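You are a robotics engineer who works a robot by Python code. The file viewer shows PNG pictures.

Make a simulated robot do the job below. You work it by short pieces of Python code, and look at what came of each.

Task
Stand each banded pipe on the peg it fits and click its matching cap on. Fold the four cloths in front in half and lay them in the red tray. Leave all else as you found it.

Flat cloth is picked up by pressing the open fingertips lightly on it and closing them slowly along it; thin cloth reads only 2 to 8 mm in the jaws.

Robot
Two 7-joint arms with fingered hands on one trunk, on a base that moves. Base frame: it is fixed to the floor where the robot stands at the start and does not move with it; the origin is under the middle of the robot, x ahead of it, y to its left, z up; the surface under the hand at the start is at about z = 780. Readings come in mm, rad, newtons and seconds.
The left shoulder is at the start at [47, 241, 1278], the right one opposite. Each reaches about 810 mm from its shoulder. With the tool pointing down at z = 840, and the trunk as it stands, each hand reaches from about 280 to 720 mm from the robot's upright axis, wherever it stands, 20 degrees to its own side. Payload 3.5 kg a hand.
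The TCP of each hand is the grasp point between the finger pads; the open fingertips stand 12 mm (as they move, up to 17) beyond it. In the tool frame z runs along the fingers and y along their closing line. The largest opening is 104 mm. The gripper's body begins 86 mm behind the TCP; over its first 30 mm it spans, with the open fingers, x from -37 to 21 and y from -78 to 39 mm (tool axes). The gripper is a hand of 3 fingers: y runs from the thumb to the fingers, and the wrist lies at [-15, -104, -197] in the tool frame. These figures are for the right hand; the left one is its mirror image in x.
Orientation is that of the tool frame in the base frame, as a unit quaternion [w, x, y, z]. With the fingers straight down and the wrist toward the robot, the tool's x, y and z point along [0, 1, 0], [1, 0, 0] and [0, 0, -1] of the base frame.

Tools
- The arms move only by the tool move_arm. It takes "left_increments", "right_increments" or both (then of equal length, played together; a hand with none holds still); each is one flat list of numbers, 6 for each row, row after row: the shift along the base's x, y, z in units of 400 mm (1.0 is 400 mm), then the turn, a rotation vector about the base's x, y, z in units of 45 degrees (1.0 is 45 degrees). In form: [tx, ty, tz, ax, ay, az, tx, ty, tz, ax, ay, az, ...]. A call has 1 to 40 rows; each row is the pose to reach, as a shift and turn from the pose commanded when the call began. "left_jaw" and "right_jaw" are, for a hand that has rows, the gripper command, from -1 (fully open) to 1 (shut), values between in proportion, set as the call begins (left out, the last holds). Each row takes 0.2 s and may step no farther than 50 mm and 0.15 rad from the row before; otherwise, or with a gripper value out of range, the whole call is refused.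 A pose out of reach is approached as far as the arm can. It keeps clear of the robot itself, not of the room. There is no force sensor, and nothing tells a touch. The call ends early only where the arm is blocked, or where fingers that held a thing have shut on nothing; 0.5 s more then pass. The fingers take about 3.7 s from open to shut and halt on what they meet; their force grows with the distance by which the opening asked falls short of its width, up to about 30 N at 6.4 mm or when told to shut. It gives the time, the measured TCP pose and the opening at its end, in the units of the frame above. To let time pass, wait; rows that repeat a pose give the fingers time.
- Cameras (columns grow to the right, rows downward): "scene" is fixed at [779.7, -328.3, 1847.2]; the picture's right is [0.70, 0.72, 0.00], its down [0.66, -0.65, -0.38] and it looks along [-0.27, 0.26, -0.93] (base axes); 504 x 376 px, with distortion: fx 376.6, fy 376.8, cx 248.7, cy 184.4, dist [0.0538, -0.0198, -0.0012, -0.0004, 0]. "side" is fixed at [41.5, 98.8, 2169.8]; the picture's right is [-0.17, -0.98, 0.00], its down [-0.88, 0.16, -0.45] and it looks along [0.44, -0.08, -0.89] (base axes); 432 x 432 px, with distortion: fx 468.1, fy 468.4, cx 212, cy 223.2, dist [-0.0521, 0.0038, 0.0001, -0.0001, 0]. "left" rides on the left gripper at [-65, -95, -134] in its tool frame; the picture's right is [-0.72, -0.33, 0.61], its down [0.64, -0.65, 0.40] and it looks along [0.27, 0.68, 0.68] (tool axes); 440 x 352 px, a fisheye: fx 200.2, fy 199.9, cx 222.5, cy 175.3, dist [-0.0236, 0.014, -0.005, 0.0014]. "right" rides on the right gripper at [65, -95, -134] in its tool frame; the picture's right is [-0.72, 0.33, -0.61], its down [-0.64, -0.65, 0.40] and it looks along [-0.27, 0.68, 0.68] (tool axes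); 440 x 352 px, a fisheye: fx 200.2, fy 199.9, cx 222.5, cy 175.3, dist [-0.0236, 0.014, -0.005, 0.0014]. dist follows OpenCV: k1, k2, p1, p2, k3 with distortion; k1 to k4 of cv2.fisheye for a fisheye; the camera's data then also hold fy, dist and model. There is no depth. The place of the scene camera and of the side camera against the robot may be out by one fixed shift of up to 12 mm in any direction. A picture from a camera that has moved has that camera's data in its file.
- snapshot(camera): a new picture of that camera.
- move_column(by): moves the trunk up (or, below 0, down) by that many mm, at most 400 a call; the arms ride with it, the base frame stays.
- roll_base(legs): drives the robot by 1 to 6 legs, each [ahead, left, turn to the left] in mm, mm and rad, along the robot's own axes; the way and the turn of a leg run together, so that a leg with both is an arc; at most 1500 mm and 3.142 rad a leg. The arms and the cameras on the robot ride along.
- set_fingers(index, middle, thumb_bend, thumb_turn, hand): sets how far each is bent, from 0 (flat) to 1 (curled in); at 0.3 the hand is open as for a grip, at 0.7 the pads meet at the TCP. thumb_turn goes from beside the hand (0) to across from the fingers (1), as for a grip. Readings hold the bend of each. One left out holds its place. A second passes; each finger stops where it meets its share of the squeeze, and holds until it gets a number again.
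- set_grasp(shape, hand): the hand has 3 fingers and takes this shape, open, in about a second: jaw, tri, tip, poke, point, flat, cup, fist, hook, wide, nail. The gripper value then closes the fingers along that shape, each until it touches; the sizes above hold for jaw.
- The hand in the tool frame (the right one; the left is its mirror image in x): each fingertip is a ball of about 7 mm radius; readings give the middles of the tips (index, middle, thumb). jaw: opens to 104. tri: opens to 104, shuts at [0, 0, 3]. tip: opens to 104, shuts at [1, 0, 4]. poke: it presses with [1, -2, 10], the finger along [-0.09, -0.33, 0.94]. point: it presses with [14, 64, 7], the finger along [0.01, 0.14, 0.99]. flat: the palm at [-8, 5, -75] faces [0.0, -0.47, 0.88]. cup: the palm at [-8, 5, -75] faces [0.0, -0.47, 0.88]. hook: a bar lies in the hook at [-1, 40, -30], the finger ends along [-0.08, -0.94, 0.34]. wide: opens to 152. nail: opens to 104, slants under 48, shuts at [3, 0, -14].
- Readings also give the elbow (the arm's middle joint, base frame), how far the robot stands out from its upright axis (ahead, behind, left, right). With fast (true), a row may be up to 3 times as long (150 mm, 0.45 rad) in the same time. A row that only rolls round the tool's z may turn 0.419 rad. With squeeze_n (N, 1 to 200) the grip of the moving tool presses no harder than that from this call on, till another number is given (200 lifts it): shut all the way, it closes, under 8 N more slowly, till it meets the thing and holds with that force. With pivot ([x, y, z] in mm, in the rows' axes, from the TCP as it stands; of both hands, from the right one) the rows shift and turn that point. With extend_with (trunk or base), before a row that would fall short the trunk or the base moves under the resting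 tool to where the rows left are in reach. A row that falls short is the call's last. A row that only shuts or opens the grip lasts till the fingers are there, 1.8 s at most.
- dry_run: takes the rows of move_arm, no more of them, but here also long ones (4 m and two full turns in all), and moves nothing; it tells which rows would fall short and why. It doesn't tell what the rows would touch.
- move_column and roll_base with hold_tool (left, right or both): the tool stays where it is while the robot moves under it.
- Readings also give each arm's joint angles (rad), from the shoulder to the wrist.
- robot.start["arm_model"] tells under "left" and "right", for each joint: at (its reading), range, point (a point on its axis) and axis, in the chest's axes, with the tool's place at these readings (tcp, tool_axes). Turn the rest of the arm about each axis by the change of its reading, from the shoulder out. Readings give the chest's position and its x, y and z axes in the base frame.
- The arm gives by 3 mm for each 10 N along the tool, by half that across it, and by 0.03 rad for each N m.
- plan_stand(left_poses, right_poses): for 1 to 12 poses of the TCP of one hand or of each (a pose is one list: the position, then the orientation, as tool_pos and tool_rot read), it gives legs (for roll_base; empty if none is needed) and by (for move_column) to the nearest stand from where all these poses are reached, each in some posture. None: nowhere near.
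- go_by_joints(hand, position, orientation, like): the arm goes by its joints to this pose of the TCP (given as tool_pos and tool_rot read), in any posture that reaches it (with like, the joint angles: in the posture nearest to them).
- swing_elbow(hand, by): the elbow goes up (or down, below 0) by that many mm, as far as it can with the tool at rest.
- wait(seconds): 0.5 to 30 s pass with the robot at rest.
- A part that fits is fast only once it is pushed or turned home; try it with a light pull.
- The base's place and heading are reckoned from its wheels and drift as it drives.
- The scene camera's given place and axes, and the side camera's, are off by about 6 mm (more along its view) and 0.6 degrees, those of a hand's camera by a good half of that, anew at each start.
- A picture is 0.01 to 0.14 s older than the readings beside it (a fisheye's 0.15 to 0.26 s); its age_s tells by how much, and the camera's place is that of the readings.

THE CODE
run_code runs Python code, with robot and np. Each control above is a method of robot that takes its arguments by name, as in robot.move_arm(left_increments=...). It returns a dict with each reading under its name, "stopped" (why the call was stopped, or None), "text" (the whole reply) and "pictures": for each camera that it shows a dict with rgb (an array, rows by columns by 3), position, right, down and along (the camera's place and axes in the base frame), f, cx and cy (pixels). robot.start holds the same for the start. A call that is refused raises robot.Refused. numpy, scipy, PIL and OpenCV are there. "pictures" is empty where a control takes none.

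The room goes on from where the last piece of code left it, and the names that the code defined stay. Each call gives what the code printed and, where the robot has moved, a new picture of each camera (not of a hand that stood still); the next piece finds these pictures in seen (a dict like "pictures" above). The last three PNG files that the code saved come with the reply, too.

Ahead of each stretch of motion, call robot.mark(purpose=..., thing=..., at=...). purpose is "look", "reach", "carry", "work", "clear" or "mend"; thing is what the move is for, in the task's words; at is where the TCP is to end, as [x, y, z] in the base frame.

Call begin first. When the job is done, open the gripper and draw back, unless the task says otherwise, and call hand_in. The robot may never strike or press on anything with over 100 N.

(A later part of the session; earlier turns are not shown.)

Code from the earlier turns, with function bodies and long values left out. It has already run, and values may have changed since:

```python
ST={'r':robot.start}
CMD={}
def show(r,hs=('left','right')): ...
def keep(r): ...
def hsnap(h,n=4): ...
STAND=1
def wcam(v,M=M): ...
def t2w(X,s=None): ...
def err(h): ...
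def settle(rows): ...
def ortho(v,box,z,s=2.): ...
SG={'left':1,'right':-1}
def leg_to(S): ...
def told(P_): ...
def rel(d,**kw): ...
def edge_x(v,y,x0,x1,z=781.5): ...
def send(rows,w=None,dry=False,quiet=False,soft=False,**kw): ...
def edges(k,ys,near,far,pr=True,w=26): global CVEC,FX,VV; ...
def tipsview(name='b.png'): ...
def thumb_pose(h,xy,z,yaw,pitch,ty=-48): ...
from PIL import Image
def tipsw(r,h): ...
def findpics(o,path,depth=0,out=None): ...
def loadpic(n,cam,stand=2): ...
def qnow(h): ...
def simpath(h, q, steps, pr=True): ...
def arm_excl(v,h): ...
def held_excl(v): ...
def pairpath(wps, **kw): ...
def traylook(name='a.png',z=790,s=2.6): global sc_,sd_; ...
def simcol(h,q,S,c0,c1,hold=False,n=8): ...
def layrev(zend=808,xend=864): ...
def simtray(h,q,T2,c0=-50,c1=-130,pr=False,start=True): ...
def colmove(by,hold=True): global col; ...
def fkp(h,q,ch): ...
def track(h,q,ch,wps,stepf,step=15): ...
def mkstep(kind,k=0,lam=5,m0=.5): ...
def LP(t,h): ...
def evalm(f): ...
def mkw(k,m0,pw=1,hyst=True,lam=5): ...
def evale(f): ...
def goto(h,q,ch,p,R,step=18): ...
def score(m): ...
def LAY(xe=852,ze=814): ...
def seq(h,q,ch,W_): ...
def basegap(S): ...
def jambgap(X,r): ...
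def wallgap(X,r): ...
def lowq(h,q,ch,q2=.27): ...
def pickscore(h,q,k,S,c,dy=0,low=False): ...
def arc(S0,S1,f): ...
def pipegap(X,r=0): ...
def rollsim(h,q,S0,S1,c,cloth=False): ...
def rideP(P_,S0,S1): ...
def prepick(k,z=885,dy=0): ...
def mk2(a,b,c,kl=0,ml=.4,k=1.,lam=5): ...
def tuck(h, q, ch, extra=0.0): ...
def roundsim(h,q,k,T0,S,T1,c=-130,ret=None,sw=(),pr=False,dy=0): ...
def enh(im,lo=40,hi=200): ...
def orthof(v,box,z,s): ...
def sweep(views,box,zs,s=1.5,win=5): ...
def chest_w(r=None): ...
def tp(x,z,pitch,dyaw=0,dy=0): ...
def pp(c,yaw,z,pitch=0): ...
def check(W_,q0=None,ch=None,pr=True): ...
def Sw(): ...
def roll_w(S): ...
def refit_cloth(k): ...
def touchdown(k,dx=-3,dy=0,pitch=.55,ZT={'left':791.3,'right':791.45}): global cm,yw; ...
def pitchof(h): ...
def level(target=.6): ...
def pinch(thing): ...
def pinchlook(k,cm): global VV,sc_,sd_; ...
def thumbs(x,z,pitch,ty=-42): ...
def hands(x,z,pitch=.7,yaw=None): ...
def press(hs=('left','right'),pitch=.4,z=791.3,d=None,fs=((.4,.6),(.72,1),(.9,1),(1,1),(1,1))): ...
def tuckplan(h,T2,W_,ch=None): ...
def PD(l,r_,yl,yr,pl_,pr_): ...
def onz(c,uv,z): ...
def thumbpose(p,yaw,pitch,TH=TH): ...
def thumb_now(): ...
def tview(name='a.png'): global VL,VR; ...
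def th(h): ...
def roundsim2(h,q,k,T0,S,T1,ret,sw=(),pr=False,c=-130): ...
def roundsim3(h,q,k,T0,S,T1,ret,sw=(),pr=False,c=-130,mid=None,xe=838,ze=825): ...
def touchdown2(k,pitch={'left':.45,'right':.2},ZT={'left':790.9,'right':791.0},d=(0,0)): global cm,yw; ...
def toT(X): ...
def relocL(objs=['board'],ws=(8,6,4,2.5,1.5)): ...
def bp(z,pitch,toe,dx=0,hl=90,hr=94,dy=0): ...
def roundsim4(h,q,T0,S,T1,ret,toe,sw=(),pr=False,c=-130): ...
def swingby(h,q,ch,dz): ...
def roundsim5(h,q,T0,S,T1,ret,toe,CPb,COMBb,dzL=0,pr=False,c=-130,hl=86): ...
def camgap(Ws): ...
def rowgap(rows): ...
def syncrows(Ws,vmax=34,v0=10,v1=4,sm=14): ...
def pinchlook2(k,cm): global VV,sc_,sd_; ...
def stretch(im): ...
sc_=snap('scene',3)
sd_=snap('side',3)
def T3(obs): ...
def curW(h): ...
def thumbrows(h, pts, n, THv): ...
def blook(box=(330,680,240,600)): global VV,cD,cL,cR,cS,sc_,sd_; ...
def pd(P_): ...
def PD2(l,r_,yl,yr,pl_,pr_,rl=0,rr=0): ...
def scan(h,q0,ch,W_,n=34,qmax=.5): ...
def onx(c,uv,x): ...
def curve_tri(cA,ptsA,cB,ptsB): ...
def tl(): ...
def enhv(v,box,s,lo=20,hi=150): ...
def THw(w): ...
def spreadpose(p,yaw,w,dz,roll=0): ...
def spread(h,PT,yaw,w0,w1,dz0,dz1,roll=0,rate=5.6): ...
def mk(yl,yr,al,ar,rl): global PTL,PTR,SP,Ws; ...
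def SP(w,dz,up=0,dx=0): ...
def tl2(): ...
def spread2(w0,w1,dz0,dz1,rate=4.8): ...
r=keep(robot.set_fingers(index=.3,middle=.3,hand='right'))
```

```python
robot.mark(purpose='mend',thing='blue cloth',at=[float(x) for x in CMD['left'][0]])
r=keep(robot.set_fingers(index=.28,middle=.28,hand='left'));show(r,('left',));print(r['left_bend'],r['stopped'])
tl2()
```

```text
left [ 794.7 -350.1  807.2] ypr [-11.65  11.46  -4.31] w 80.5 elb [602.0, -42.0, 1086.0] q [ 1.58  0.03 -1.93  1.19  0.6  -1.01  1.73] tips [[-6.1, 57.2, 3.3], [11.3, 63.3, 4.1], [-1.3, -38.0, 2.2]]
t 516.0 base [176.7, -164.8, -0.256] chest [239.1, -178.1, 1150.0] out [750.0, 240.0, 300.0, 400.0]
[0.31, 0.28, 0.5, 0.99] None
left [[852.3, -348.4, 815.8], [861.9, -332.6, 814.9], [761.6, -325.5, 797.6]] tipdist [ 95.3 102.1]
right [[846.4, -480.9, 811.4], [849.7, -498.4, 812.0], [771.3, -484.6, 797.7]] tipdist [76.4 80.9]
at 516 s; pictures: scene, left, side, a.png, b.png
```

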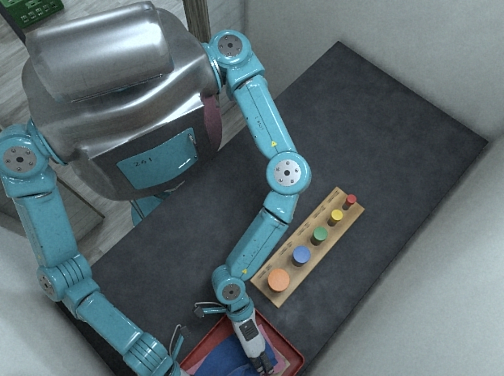

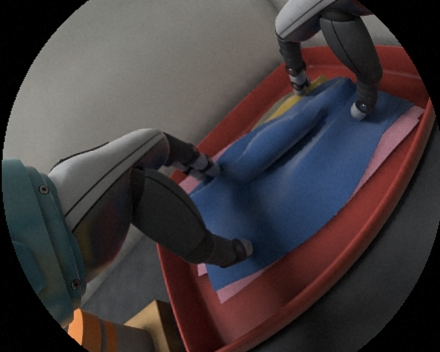

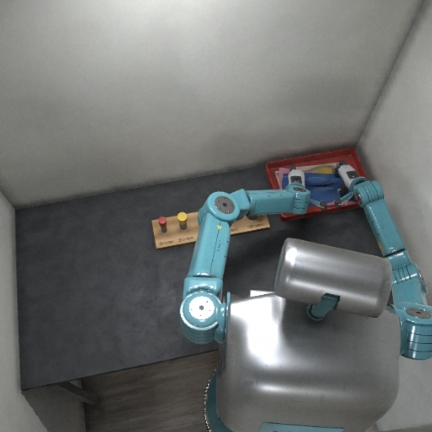

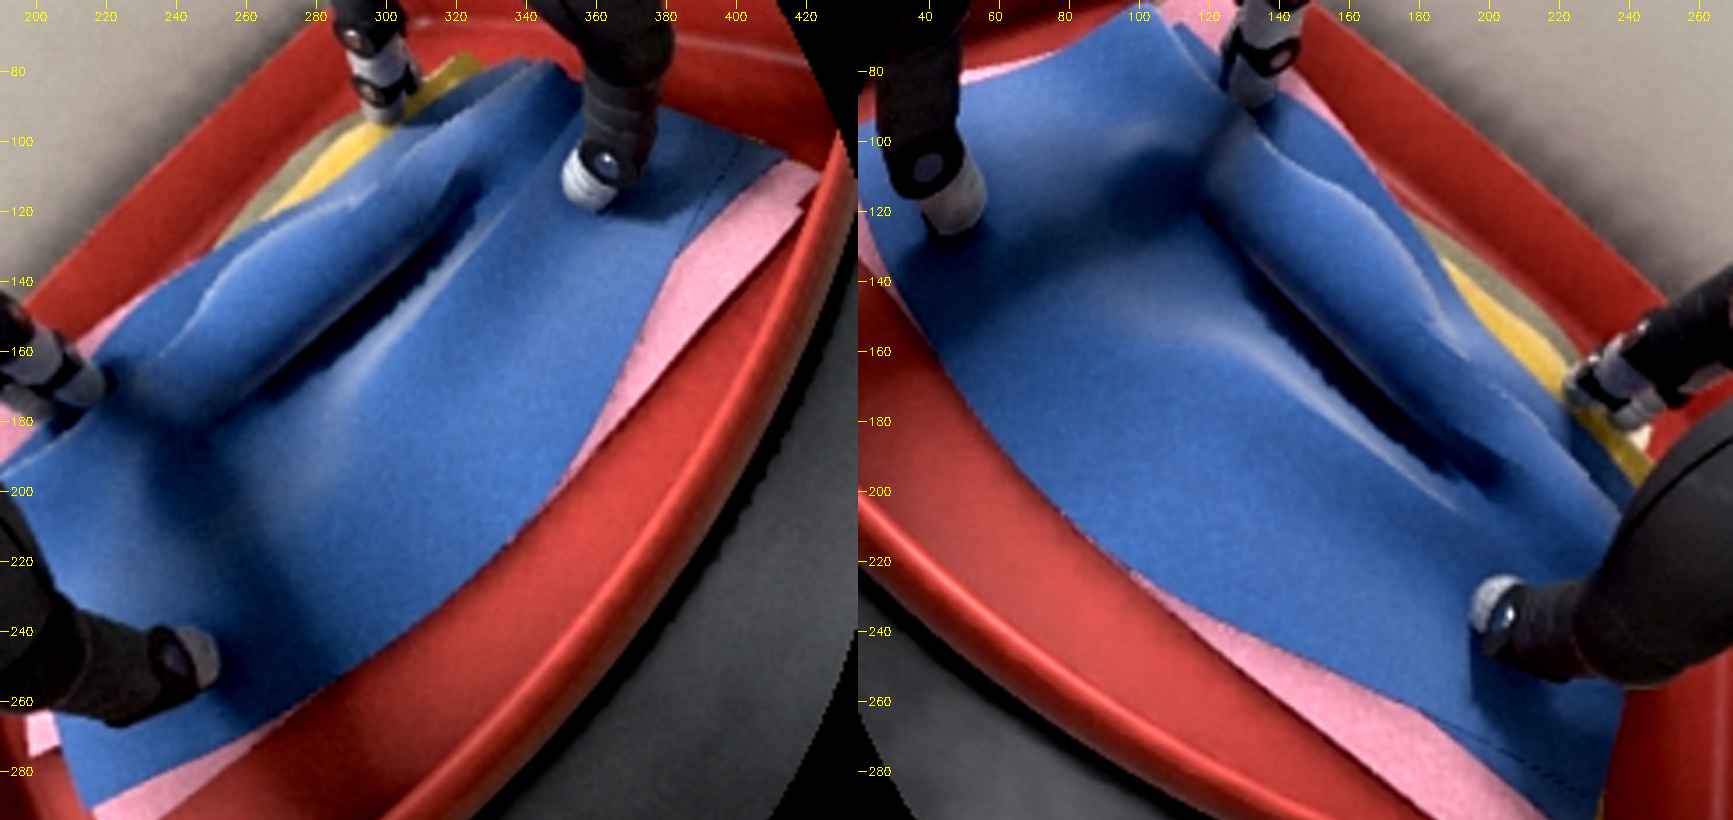

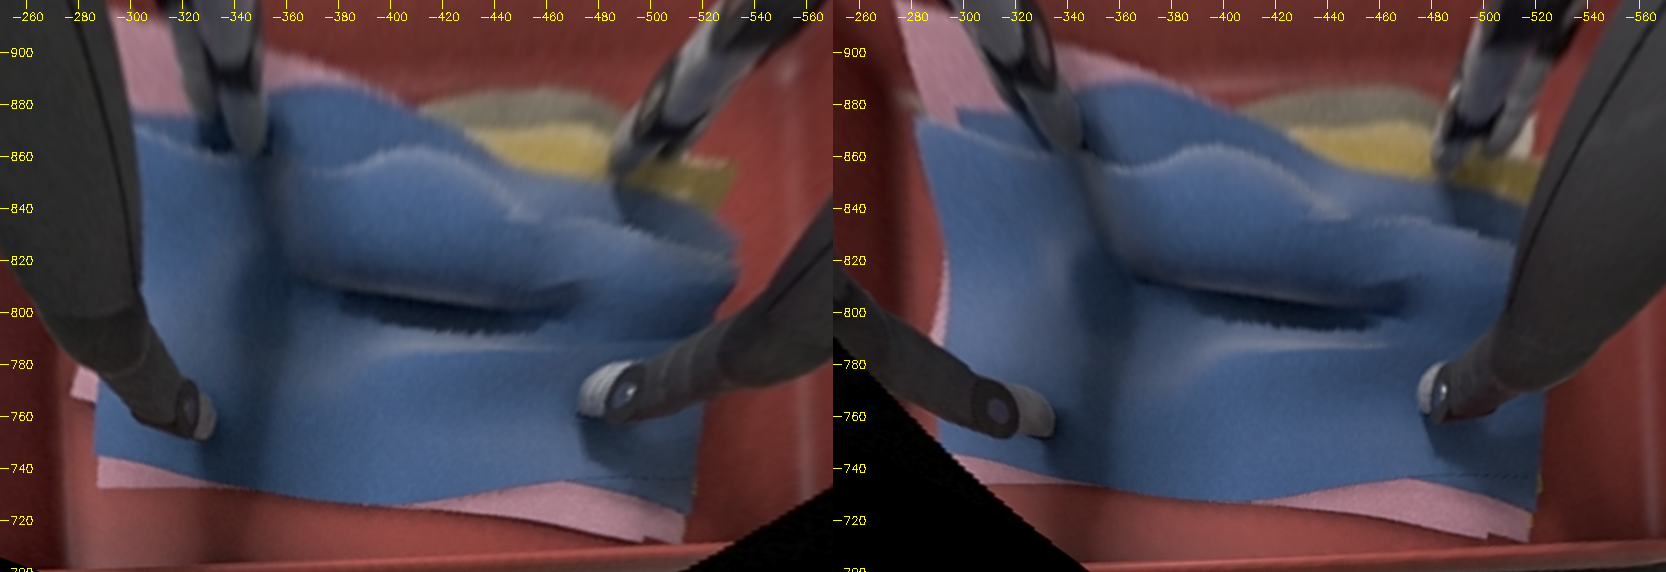

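```python
Lc,Rc=curW('left'),curW('right')
U1={'left':(Lc[0]+[0,2,34],Lc[1]),'right':(Rc[0]+[0,0,36],Rc[1])}
U2=PD2((785,-300,905),(795,-482,905),-9,-6,10,12,-2)
print(camgap([U1,U2]));w_,_=check([U1,U2]);assert w_>5
robot.mark(purpose='clear',thing='blue cloth',at=[float(x) for x in told(U2['right'])[0]])
r=send(settle(syncrows([U1,U2],vmax=20,v0=6,v1=5)),soft=True)
tl2()
Image.fromarray(np.hstack([ortho(v,(670,930,-580,-240),800,2.4) for v in (sc_,sd_)])).save('c.png')
```

```text
[[53, 54, 54, 54, 54, 55, 55, 55], [55, 57, 58, 60, 62, 64, 66, 67]]
  chk left 54 {'wall': 281.77, 'body': 160.62, 'joint': 0.47, 'q2': 0.06, 'q4': 1.27, 'ez': 262.52} q [ 1.79  0.16 -1.85  1.48  0.78 -1.23  1.67]
  chk right 11 {'wall': 16.5, 'body': 180.92, 'joint': 0.72, 'q2': 0.32, 'q4': 1.51, 'ez': 118.17} q [ 0.98  0.32 -0.52  1.51  0.36 -1.27  0.36]
left [ 781.8 -319.2  904.8] ypr [-9.67 10.2  -2.16] w 83.7 elb [617.0, -5.0, 1149.0] q [ 1.78  0.17 -1.84  1.48  0.77 -1.24  1.66] tips [[-5.4, 61.8, 1.9], [11.3, 63.3, 4.1], [-1.3, -38.0, 2.2]]
right [ 790.6 -501.6  904.6] ypr [-6.37 11.95  0.1 ] w 61.9 elb [395.0, -556.0, 965.0] q [ 0.99  0.33 -0.53  1.51  0.38 -1.26  0.37] tips [[6.3, 54.3, 3.7], [-11.1, 58.4, 3.9], [-0.1, -23.5, 2.7]]
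t 518.0 base [176.7, -164.8, -0.256] chest [239.3, -178.3, 1150.0] out [750.0, 240.0, 330.0, 400.0]
  err left [-0.17 -0.4  -0.2 ] [-0.19 -0.17 -0.21]
  err right [ 0.18 -0.72 -0.4 ] [0.1  0.04 0.14]
left [[844.3, -315.5, 914.1], [848.9, -299.5, 911.6], [748.1, -295.9, 896.0]] tipdist [ 99.9 102.1]
right [[849.4, -482.0, 912.2], [851.7, -499.7, 912.9], [772.9, -480.5, 897.1]] tipdist [78.1 82.6]
at 518 s; pictures: scene, right, left, side, a.png, b.png, c.png
```

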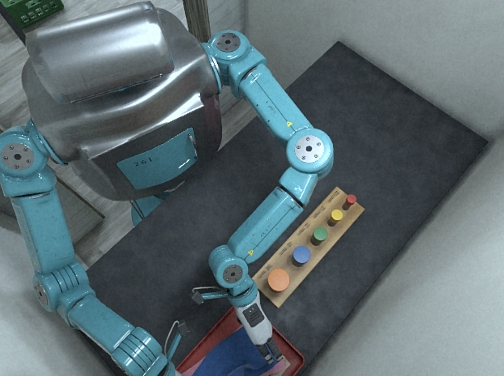

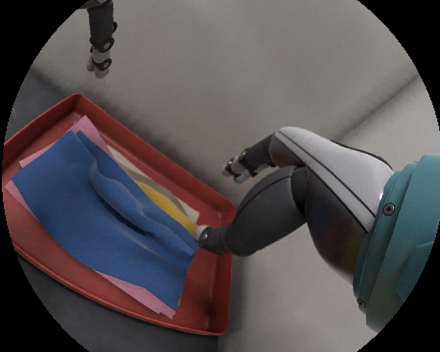

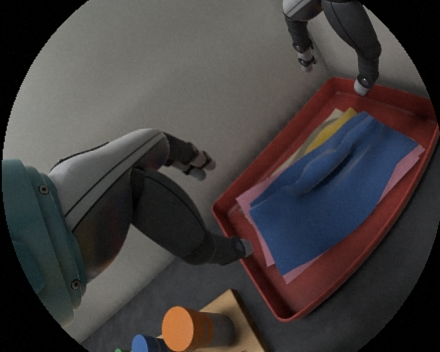

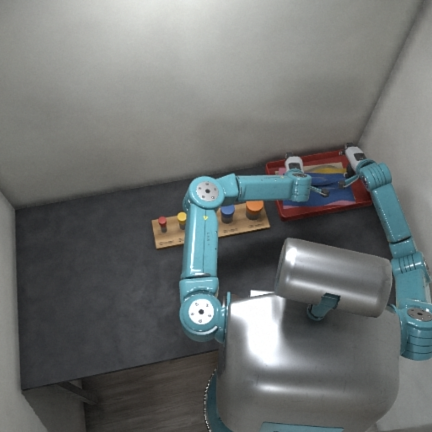

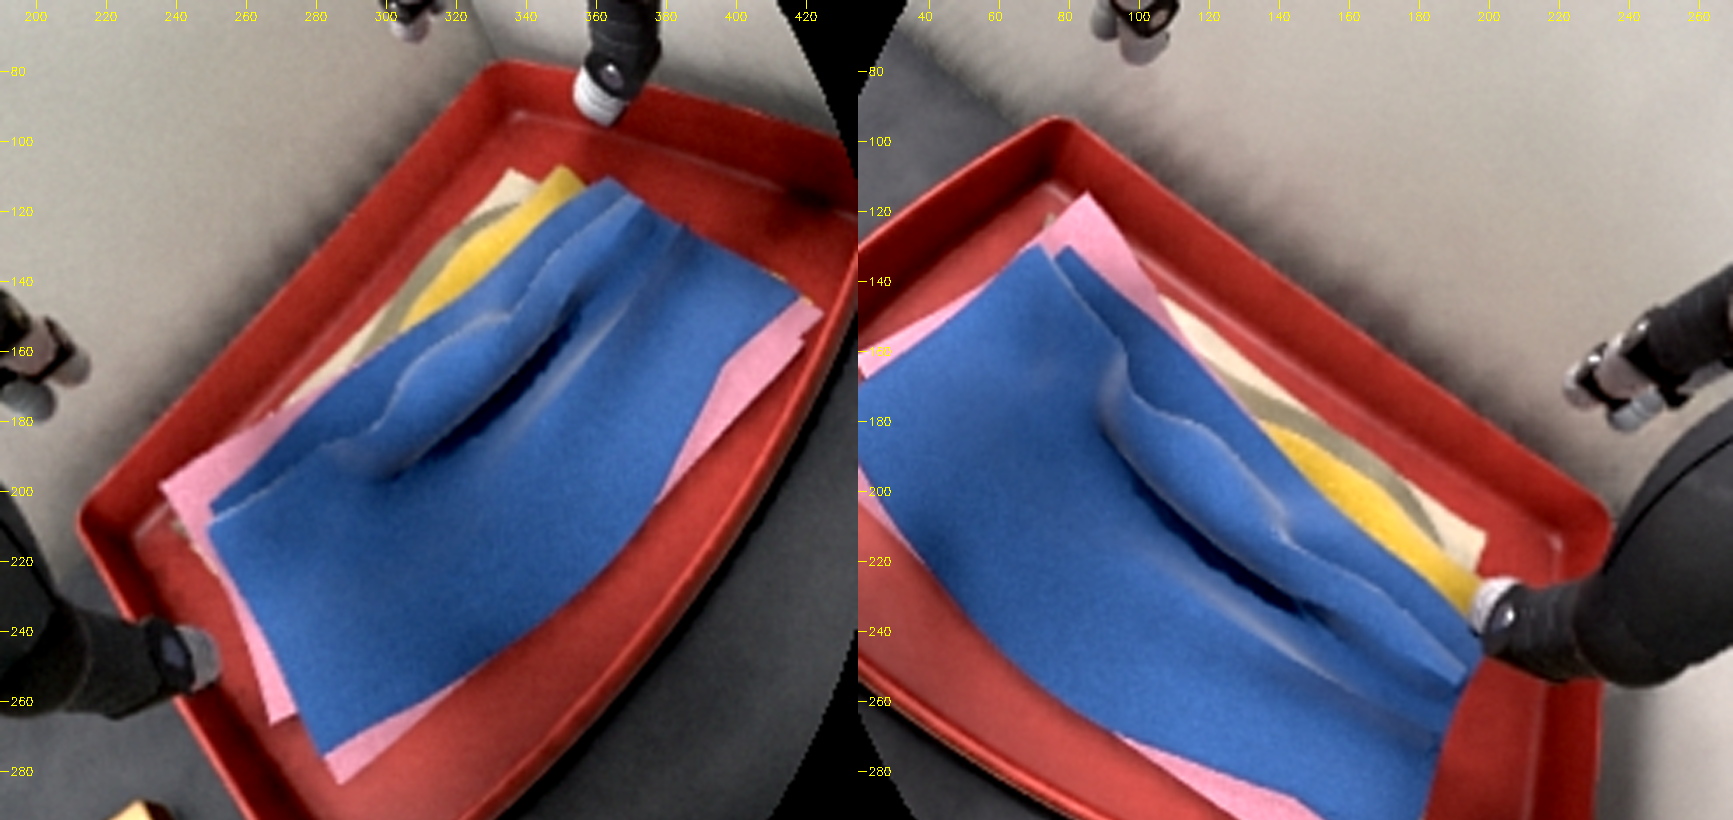

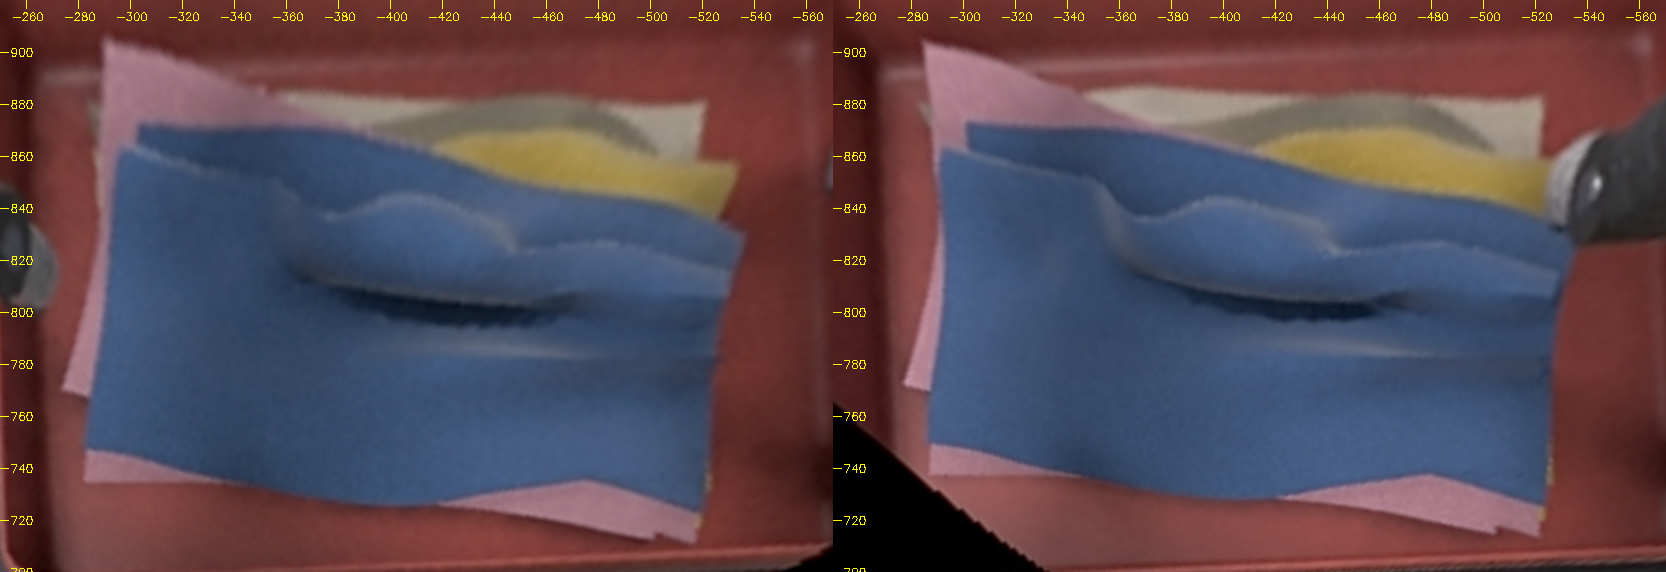

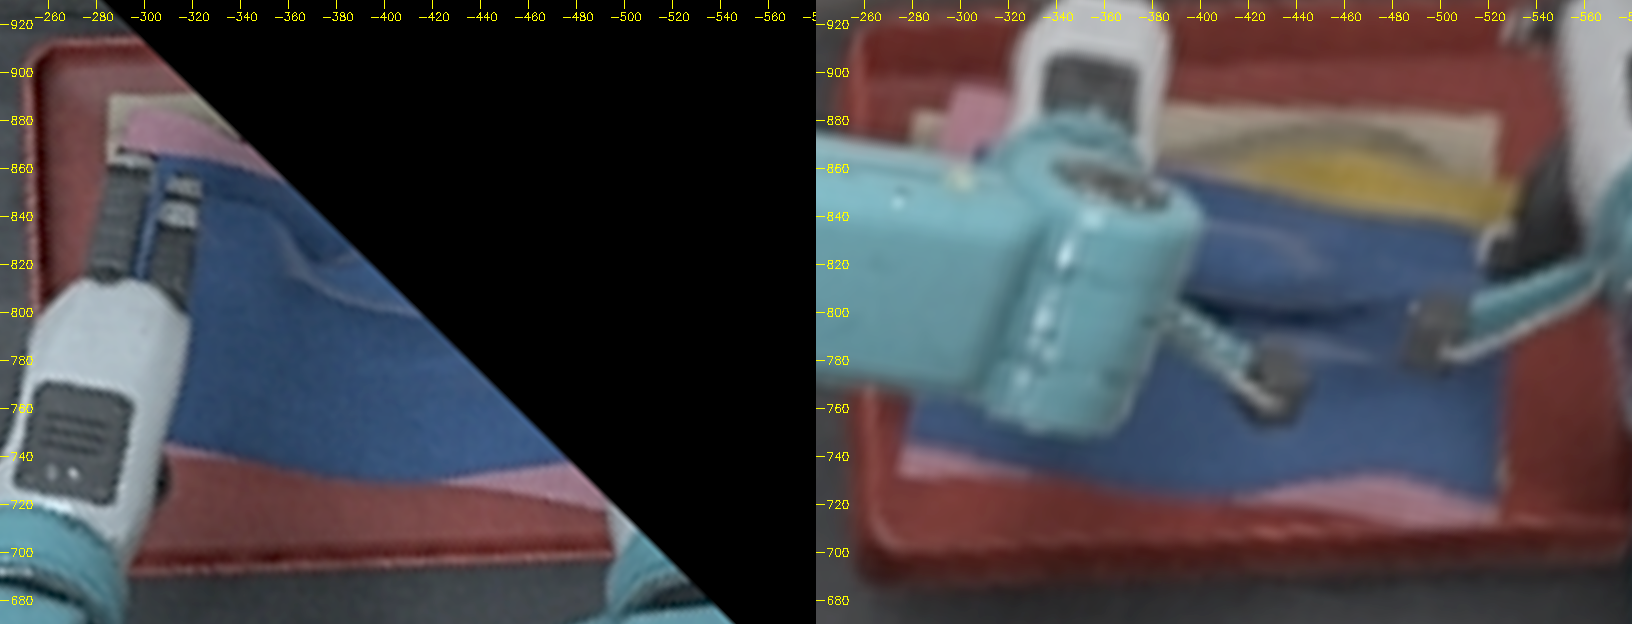

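```python
VV={h:hsnap(h,8) for h in SG}
for h in SG: VV[h].update(cam=h,stand=STAND)
cL,cR=wcam(VV['left']),wcam(VV['right'])
Image.fromarray(enhv(VV['left'],(225,95,435,300),6)).save('a.png')
Image.fromarray(enhv(VV['right'],(0,105,210,325),6)).save('b.png')
```

```text
at 518 s; pictures: a.png, b.png
```

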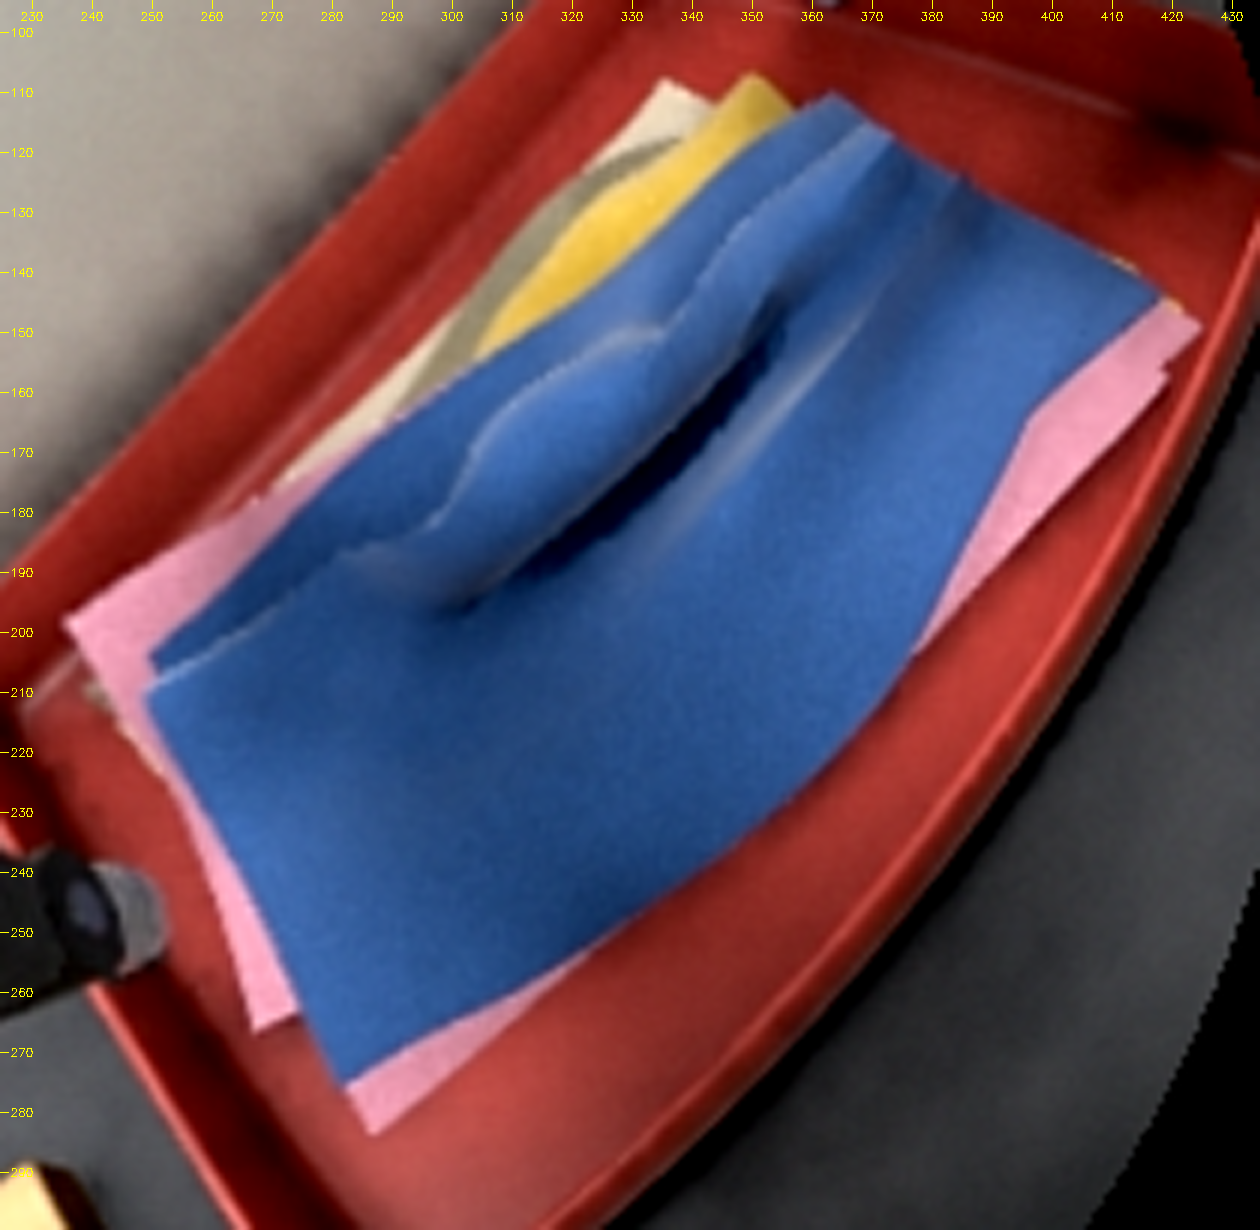

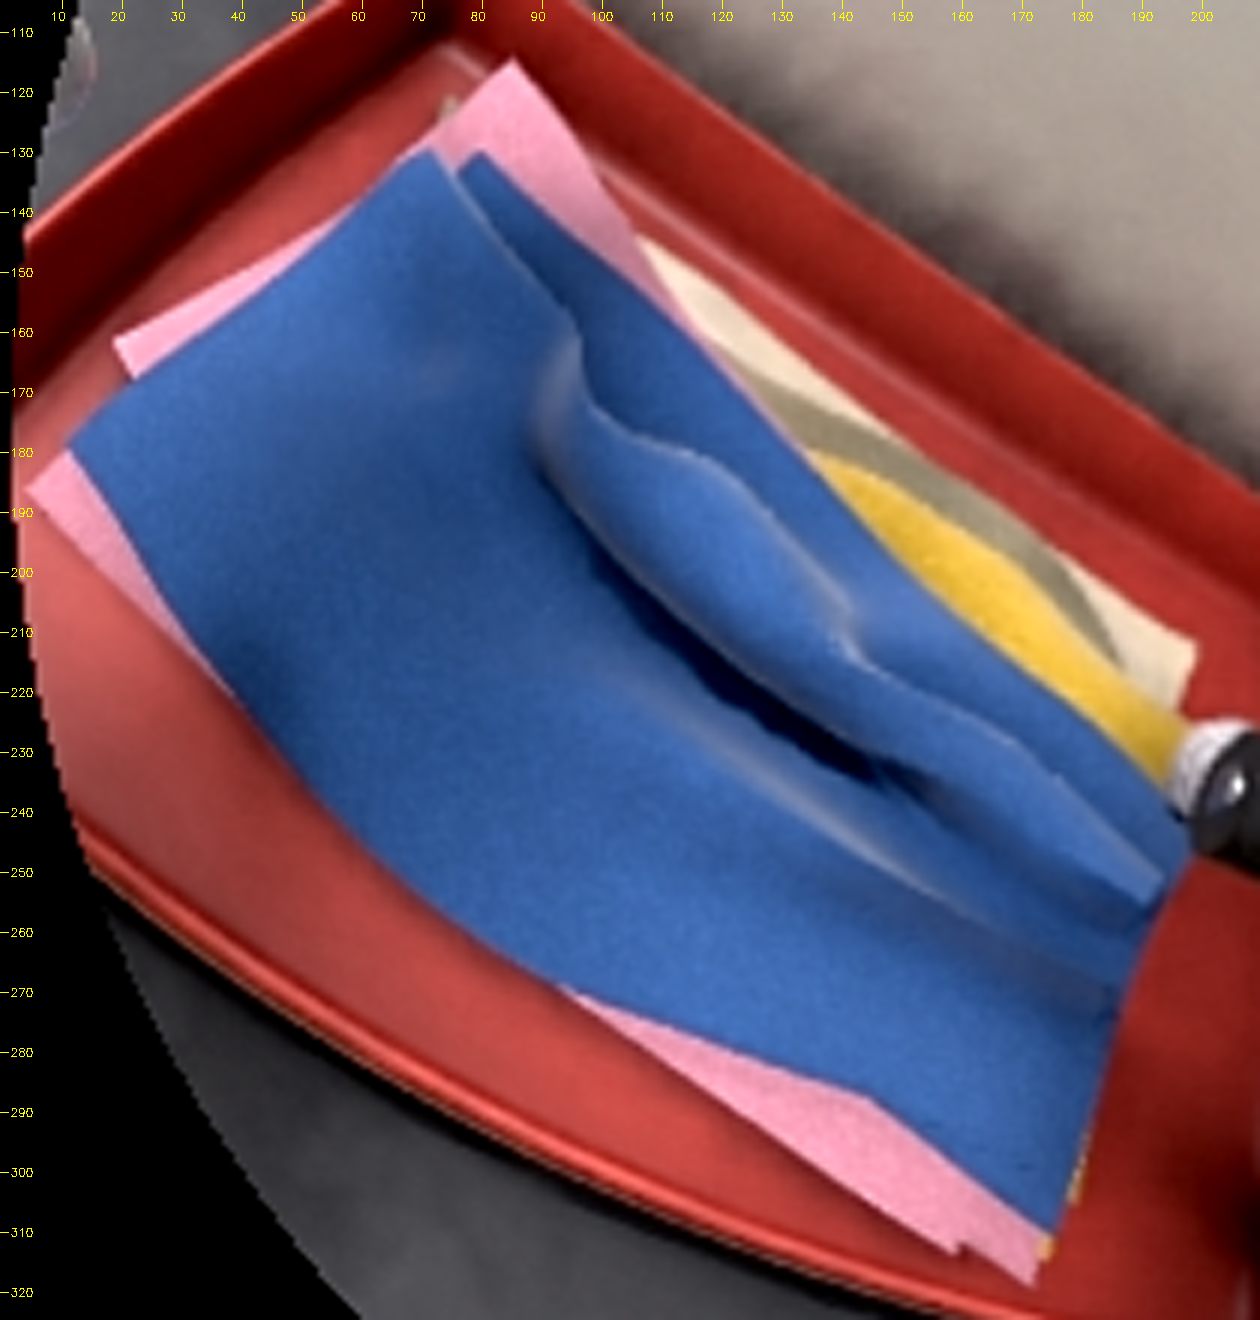

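```python
F={'blueTL':((282.3,276),(10.8,179.5)),'blueTfoldL':((248.5,210),(72,129.5)),'blueBfoldL':((249,204),(80,129.8)),'blueR':((418.3,144.3),(175.3,310.5)),'blueBfoldR':((363.5,109.8),(199,246)),'blueTfoldR':((370.5,115.5),(193,251.5)),'kink':((336,150),(142,214)),'kink2':((297.5,181.5),(98,171.5)),'pinkfoldL':((235,198.3),(85.5,114.3)),'pinkTL':((287,284),(3.8,186)),'pinkBL':((267,267),(18.5,161.3)),'pinkR1':((425,149),(172,319)),'pinkR2':((419.3,158),(159,314)),'yelfoldR':((350.5,107),(201,229)),'creamfoldR':((335.5,107.7),(199,212)),'edgekink':((395.5,165),(145,287.5))}
for k,(a,b) in F.items(): print(k,T3([(cL,a),(cR,b)]))
```

```text
blueTL (array([ 754. , -278.4,  782.8]), [[-0.4, -0.2], [-0.2, 0.5]])
blueTfoldL (array([ 855.5, -298.5,  809.6]), [[-0.2, -0.1], [-0.1, 0.3]])
blueBfoldL (array([ 871., -303.,  802.]), [[-0.2, -0.1], [-0.1, 0.3]])
blueR (array([ 729.1, -534.8,  779.5]), [[-0.3, -0.1], [0.0, 0.4]])
blueBfoldR (array([ 825.6, -534. ,  803.3]), [[0.7, 0.2], [0.1, -0.8]])
blueTfoldR (array([ 808.6, -525.1,  806.5]), [[-0.5, -0.2], [-0.1, 0.6]])
kink (array([ 813.3, -441.7,  813.9]), [[-0.5, -0.3], [-0.2, 0.7]])
kink2 (array([ 813.2, -372.1,  830.9]), [[-1.1, -0.7], [-0.5, 1.3]])
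pinkfoldL (array([ 891.4, -292.5,  812.3]), [[-0.2, -0.2], [-0.1, 0.3]])
pinkTL (array([ 741.1, -277.7,  783.2]), [[-0.5, -0.3], [-0.2, 0.7]])
pinkBL (array([ 778. , -268.4,  784.7]), [[-0.4, -0.3], [-0.2, 0.5]])
pinkR1 (array([ 716.3, -532.7,  779.9]), [[-0.3, -0.0], [0.0, 0.3]])
pinkR2 (array([ 717. , -513.2,  781.7]), [[-0.1, -0.0], [0.0, 0.2]])
yelfoldR (array([ 853.4, -531.8,  801.9]), [[-0.2, -0.1], [-0.1, 0.3]])
creamfoldR (array([ 884.1, -523.8,  797. ]), [[-0.5, -0.3], [-0.2, 0.5]])
edgekink (array([ 745.1, -489.5,  772.7]), [[-0.1, -0.0], [-0.0, 0.1]])
at 518 s; pictures: none, as the robot has not moved
```

```python
PTL=np.array([785,-324,796.3]);PTR=np.array([765,-487,796.3])
def SQ(up=0): return {'left':spreadpose(PTL+[0,0,up],-10,52,6,-4),'right':spreadpose(PTR+[0,0,up],-4,32,5)}
Ws=[SQ(42),SQ(0)]
print(camgap(Ws));check(Ws)
for P_ in Ws: print(pd(P_))
```

```text
[[67, 64, 61, 59, 57, 55, 54, 54], [54, 54, 54, 54, 54, 54, 54, 54]]
  chk left 34 {'wall': 273.7, 'body': 148.59, 'joint': 0.39, 'q2': -0.02, 'q4': 0.97, 'ez': 237.54} q [ 1.56 -0.02 -1.87  0.97  0.8  -0.94  1.49]
  chk right 10 {'wall': 14.73, 'body': 181.2, 'joint': 0.73, 'q2': 0.33, 'q4': 1.45, 'ez': 115.43} q [ 0.91  0.31 -0.57  1.3   0.41 -1.08  0.28]
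[([818.0, -330.0, 845.0], np.float64(-10.0), np.float64(5.1), np.float64(-4.0)), ([788.0, -489.0, 844.0], np.float64(-4.0), np.float64(6.1), np.float64(0.0))]
[([818.0, -330.0, 803.0], np.float64(-10.0), np.float64(5.1), np.float64(-4.0)), ([788.0, -489.0, 802.0], np.float64(-4.0), np.float64(6.1), np.float64(0.0))]
at 518 s; pictures: none, as the robot has not moved
```

```python
PTL=np.array([785,-321,796.3]);PTR=np.array([765,-482,796.3])
def SQ(up=0): return {'left':spreadpose(PTL+[0,0,up],-11,52,6,-4),'right':spreadpose(PTR+[0,0,up],-6,32,5)}
Ws=[SQ(45),SQ(30)]
print(camgap(Ws));w_,_=check(Ws+[SQ(0)]);assert w_>8
robot.mark(purpose='mend',thing='blue cloth',at=[float(x) for x in told(SQ(0)['right'])[0]])
r=send(settle(syncrows(Ws,vmax=11,v0=7,v1=5)),{'left':52,'right':32},soft=True,squeeze_n=20)
E0={h:err(h) for h in SG}
if abs(r['left_grip_width']-52)<5 and abs(r['right_grip_width']-32)<5:
    r=send(settle(syncrows([SQ(0)],vmax=9,v0=6,v1=2)),soft=True)
    for h in SG: print(h,'give',(err(h)-E0[h]).round(1),r[h+'_bend'])
tl2()
```

```text
[[67, 64, 60, 57, 55, 52, 51, 50], [50, 50, 50, 50, 50, 50, 50, 50]]
  chk left 38 {'wall': 278.09, 'body': 151.05, 'joint': 0.4, 'q2': 0.0, 'q4': 0.99, 'ez': 238.35} q [ 1.57  0.   -1.87  0.99  0.8  -0.93  1.49]
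  chk right 12 {'wall': 16.71, 'body': 179.87, 'joint': 0.73, 'q2': 0.33, 'q4': 1.45, 'ez': 115.07} q [ 0.9   0.3  -0.57  1.31  0.36 -1.1   0.34]
left [ 814.8 -346.2  833. ] ypr [-11.52   5.53  -3.93] w 51.1 elb [604.0, -45.0, 1101.0] q [ 1.62  0.03 -1.85  1.07  0.82 -0.98  1.48] tips [[-5.9, 32.7, 4.5], [10.9, 32.9, 3.6], [0.0, -34.1, 2.0]]
right [ 783.8 -503.3  831.4] ypr [-6.34  6.08  0.09] w 31.7 elb [389.0, -546.0, 951.0] q [ 0.94  0.31 -0.56  1.36  0.38 -1.18  0.34] tips [[5.5, 22.9, 4.0], [-10.6, 23.4, 3.8], [-0.2, -23.5, 3.0]]
t 520.3 base [176.7, -164.8, -0.256] chest [239.3, -178.2, 1149.8] out [730.0, 240.0, 300.0, 390.0]
  err left [0.08 0.05 0.29] [-0.01 -0.42 -0.03]
  err right [ 0.03 -0.02 -0.82] [ 0.09 -0.03  0.16]
left [ 814.8 -346.2  804.2] ypr [-11.43   5.45  -4.02] w 50.9 elb [598.0, -51.0, 1082.0] q [ 1.56  0.   -1.86  1.    0.78 -0.94  1.49] tips [[-5.9, 32.7, 4.5], [10.9, 32.9, 3.6], [0.0, -34.1, 2.0]]
right [ 783.7 -503.3  803.6] ypr [-6.34  6.16  0.18] w 31.9 elb [384.0, -541.0, 943.0] q [ 0.9   0.3  -0.56  1.31  0.36 -1.1   0.33] tips [[5.5, 22.9, 4.0], [-10.6, 23.4, 3.8], [-0.2, -23.5, 3.0]]
t 521.5 base [176.7, -164.8, -0.256] chest [238.7, -178.0, 1149.9] out [730.0, 240.0, 300.0, 390.0]
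  err left [0.08 0.05 1.49] [-0.09 -0.33  0.05]
  err right [-0.07 -0.02  1.38] [ 0.17 -0.11  0.16]
left give [0.  0.  1.2] [0.5, 0.5, 0.51, 1.0]
right give [-0.1  0.   2.2] [0.58, 0.57, 0.58, 1.0]
left [[849.2, -339.5, 803.3], [852.6, -323.0, 803.0], [784.9, -320.8, 799.0]] tipdist [67.1 67.9]
right [[811.9, -481.4, 802.1], [810.8, -497.4, 802.3], [765.4, -482.3, 798.1]] tipdist [46.8 48. ]
at 522 s; pictures: scene, right, left, side, a.png, b.png
```

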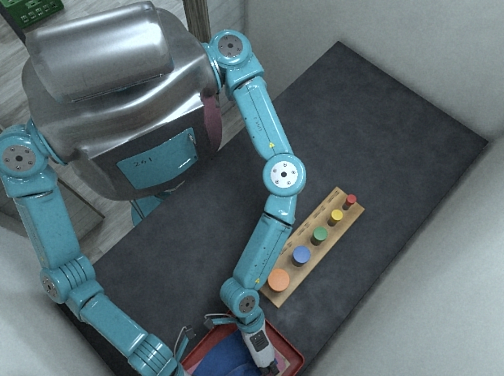

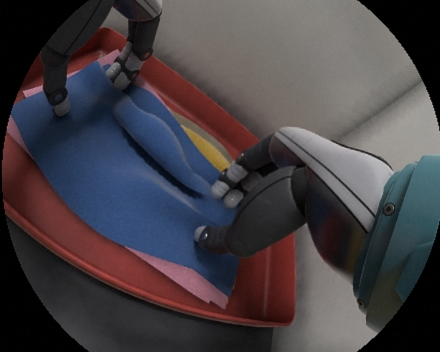

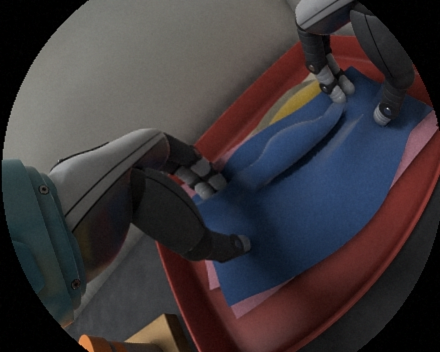

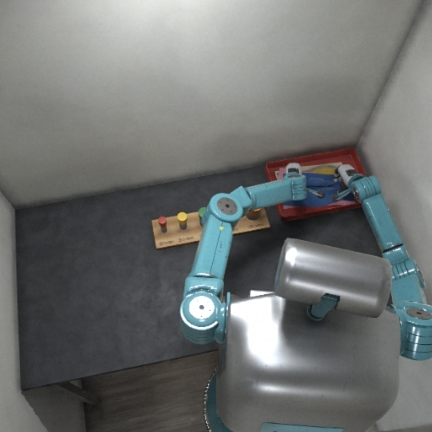

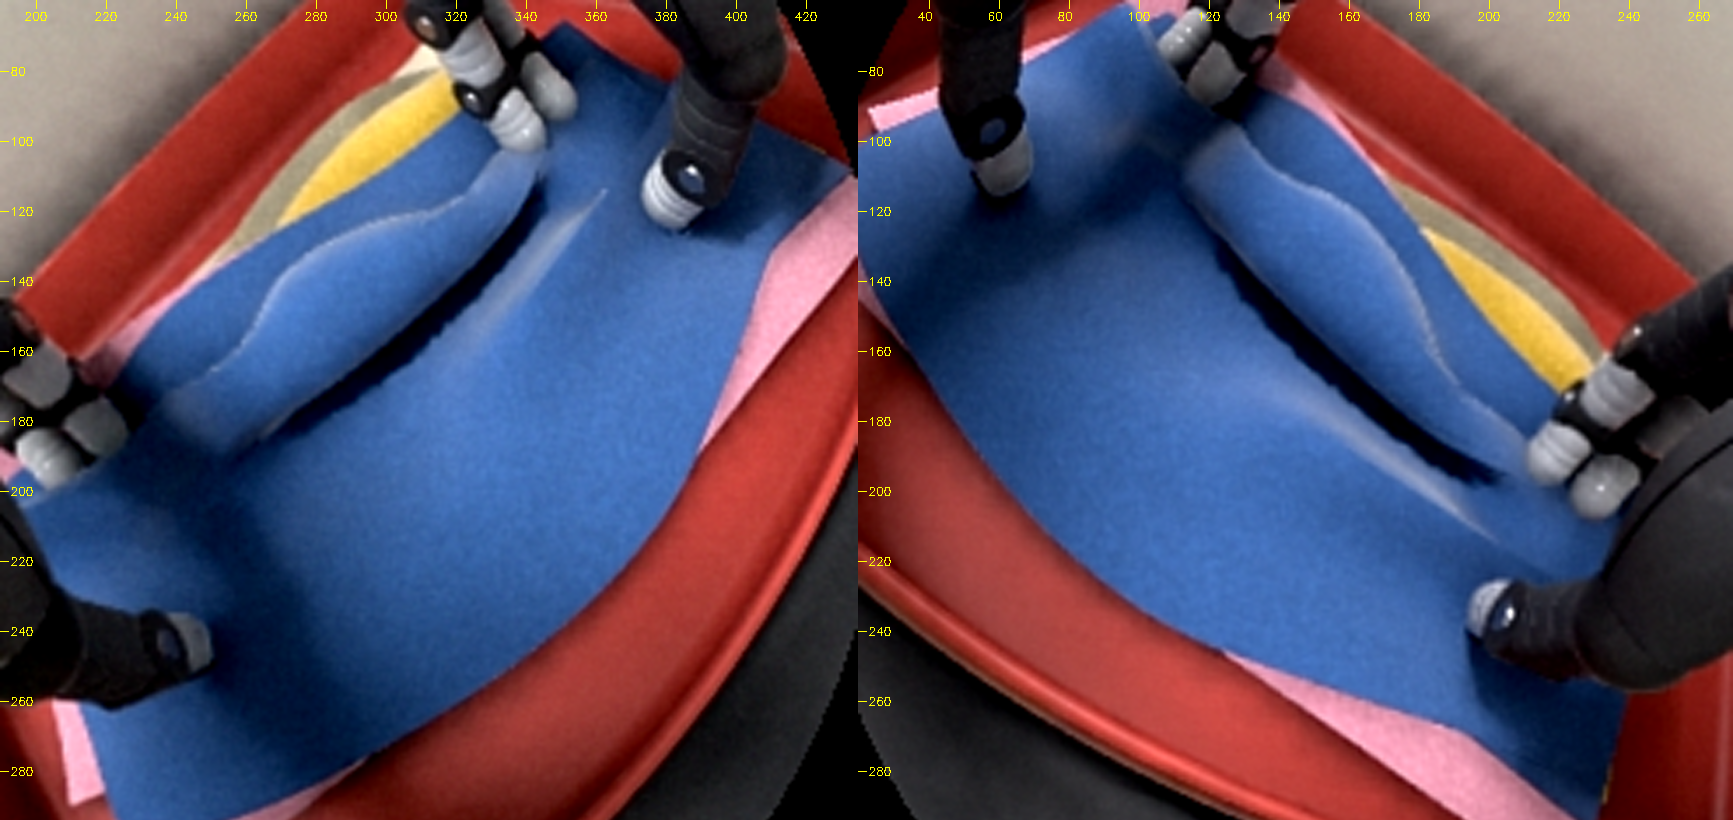

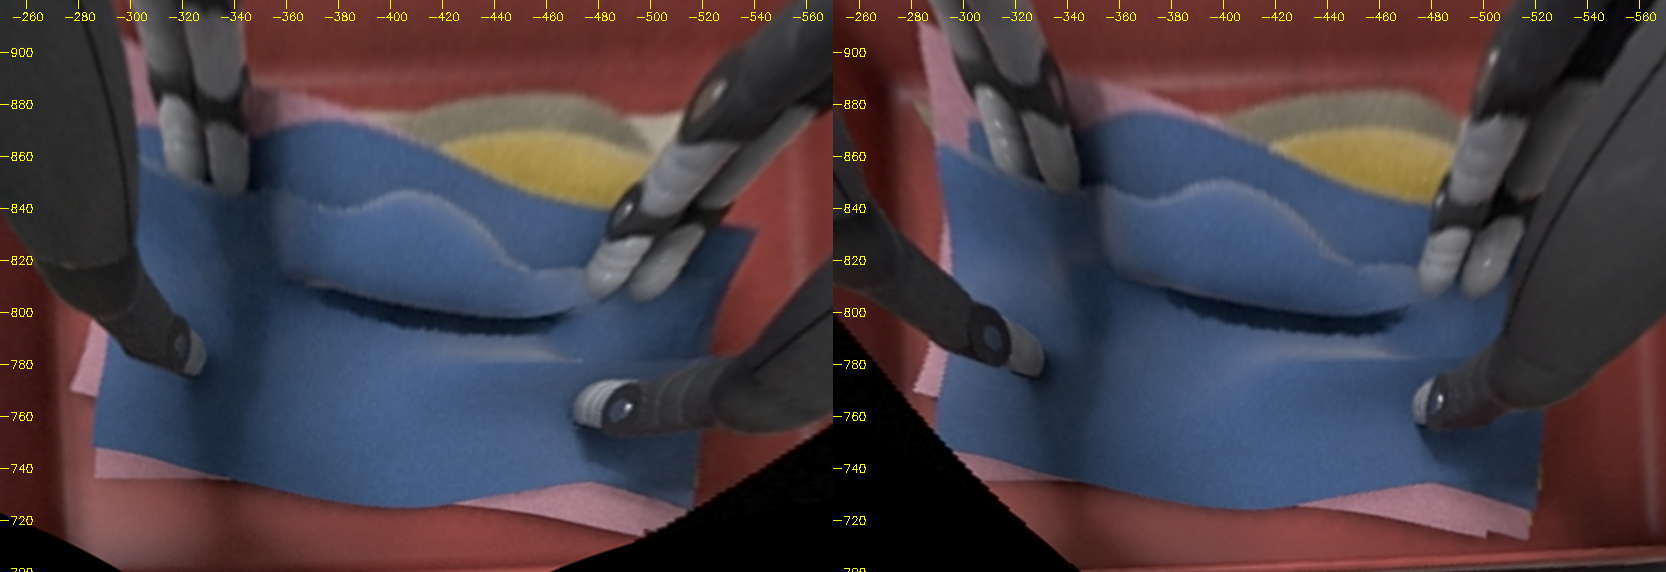

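```python
robot.mark(purpose='mend',thing='blue cloth',at=[float(x) for x in CMD['right'][0]])
r=keep(robot.set_fingers(index=.2,middle=.2,hand='right'));print(r['right_bend'],r['stopped'])
r=keep(robot.set_fingers(index=.22,middle=.22,hand='left'));show(r);print(r['left_bend'],r['right_bend'],r['stopped'])
tl2()
```

```text
[0.28, 0.27, 0.51, 1.0] None
left [ 814.9 -346.2  804. ] ypr [-11.44   5.37  -3.95] w 82.1 elb [598.0, -51.0, 1082.0] q [ 1.56  0.   -1.86  1.    0.78 -0.94  1.48] tips [[-6.2, 62.7, 1.4], [10.6, 72.0, 1.7], [0.0, -34.1, 2.0]]
right [ 783.5 -503.6  802.7] ypr [-6.34  6.08  0.09] w 81.2 elb [384.0, -541.0, 943.0] q [ 0.9   0.3  -0.56  1.31  0.36 -1.1   0.33] tips [[7.3, 72.0, -3.4], [-10.8, 76.0, -0.4], [0.5, -23.2, 3.5]]
t 524.5 base [176.7, -164.8, -0.256] chest [239.1, -178.1, 1149.8] out [760.0, 240.0, 300.0, 390.0]
[0.28, 0.23, 0.51, 0.99] [0.2, 0.2, 0.58, 1.0] None
left [[878.4, -345.2, 808.9], [890.8, -330.5, 808.3], [785.0, -320.8, 798.8]] tipdist [ 97.  106.6]
right [[859.7, -484.8, 813.7], [862.1, -503.2, 811.1], [765.6, -482.0, 796.8]] tipdist [95.7 99.9]
at 525 s; pictures: scene, right, left, side, a.png, b.png
```

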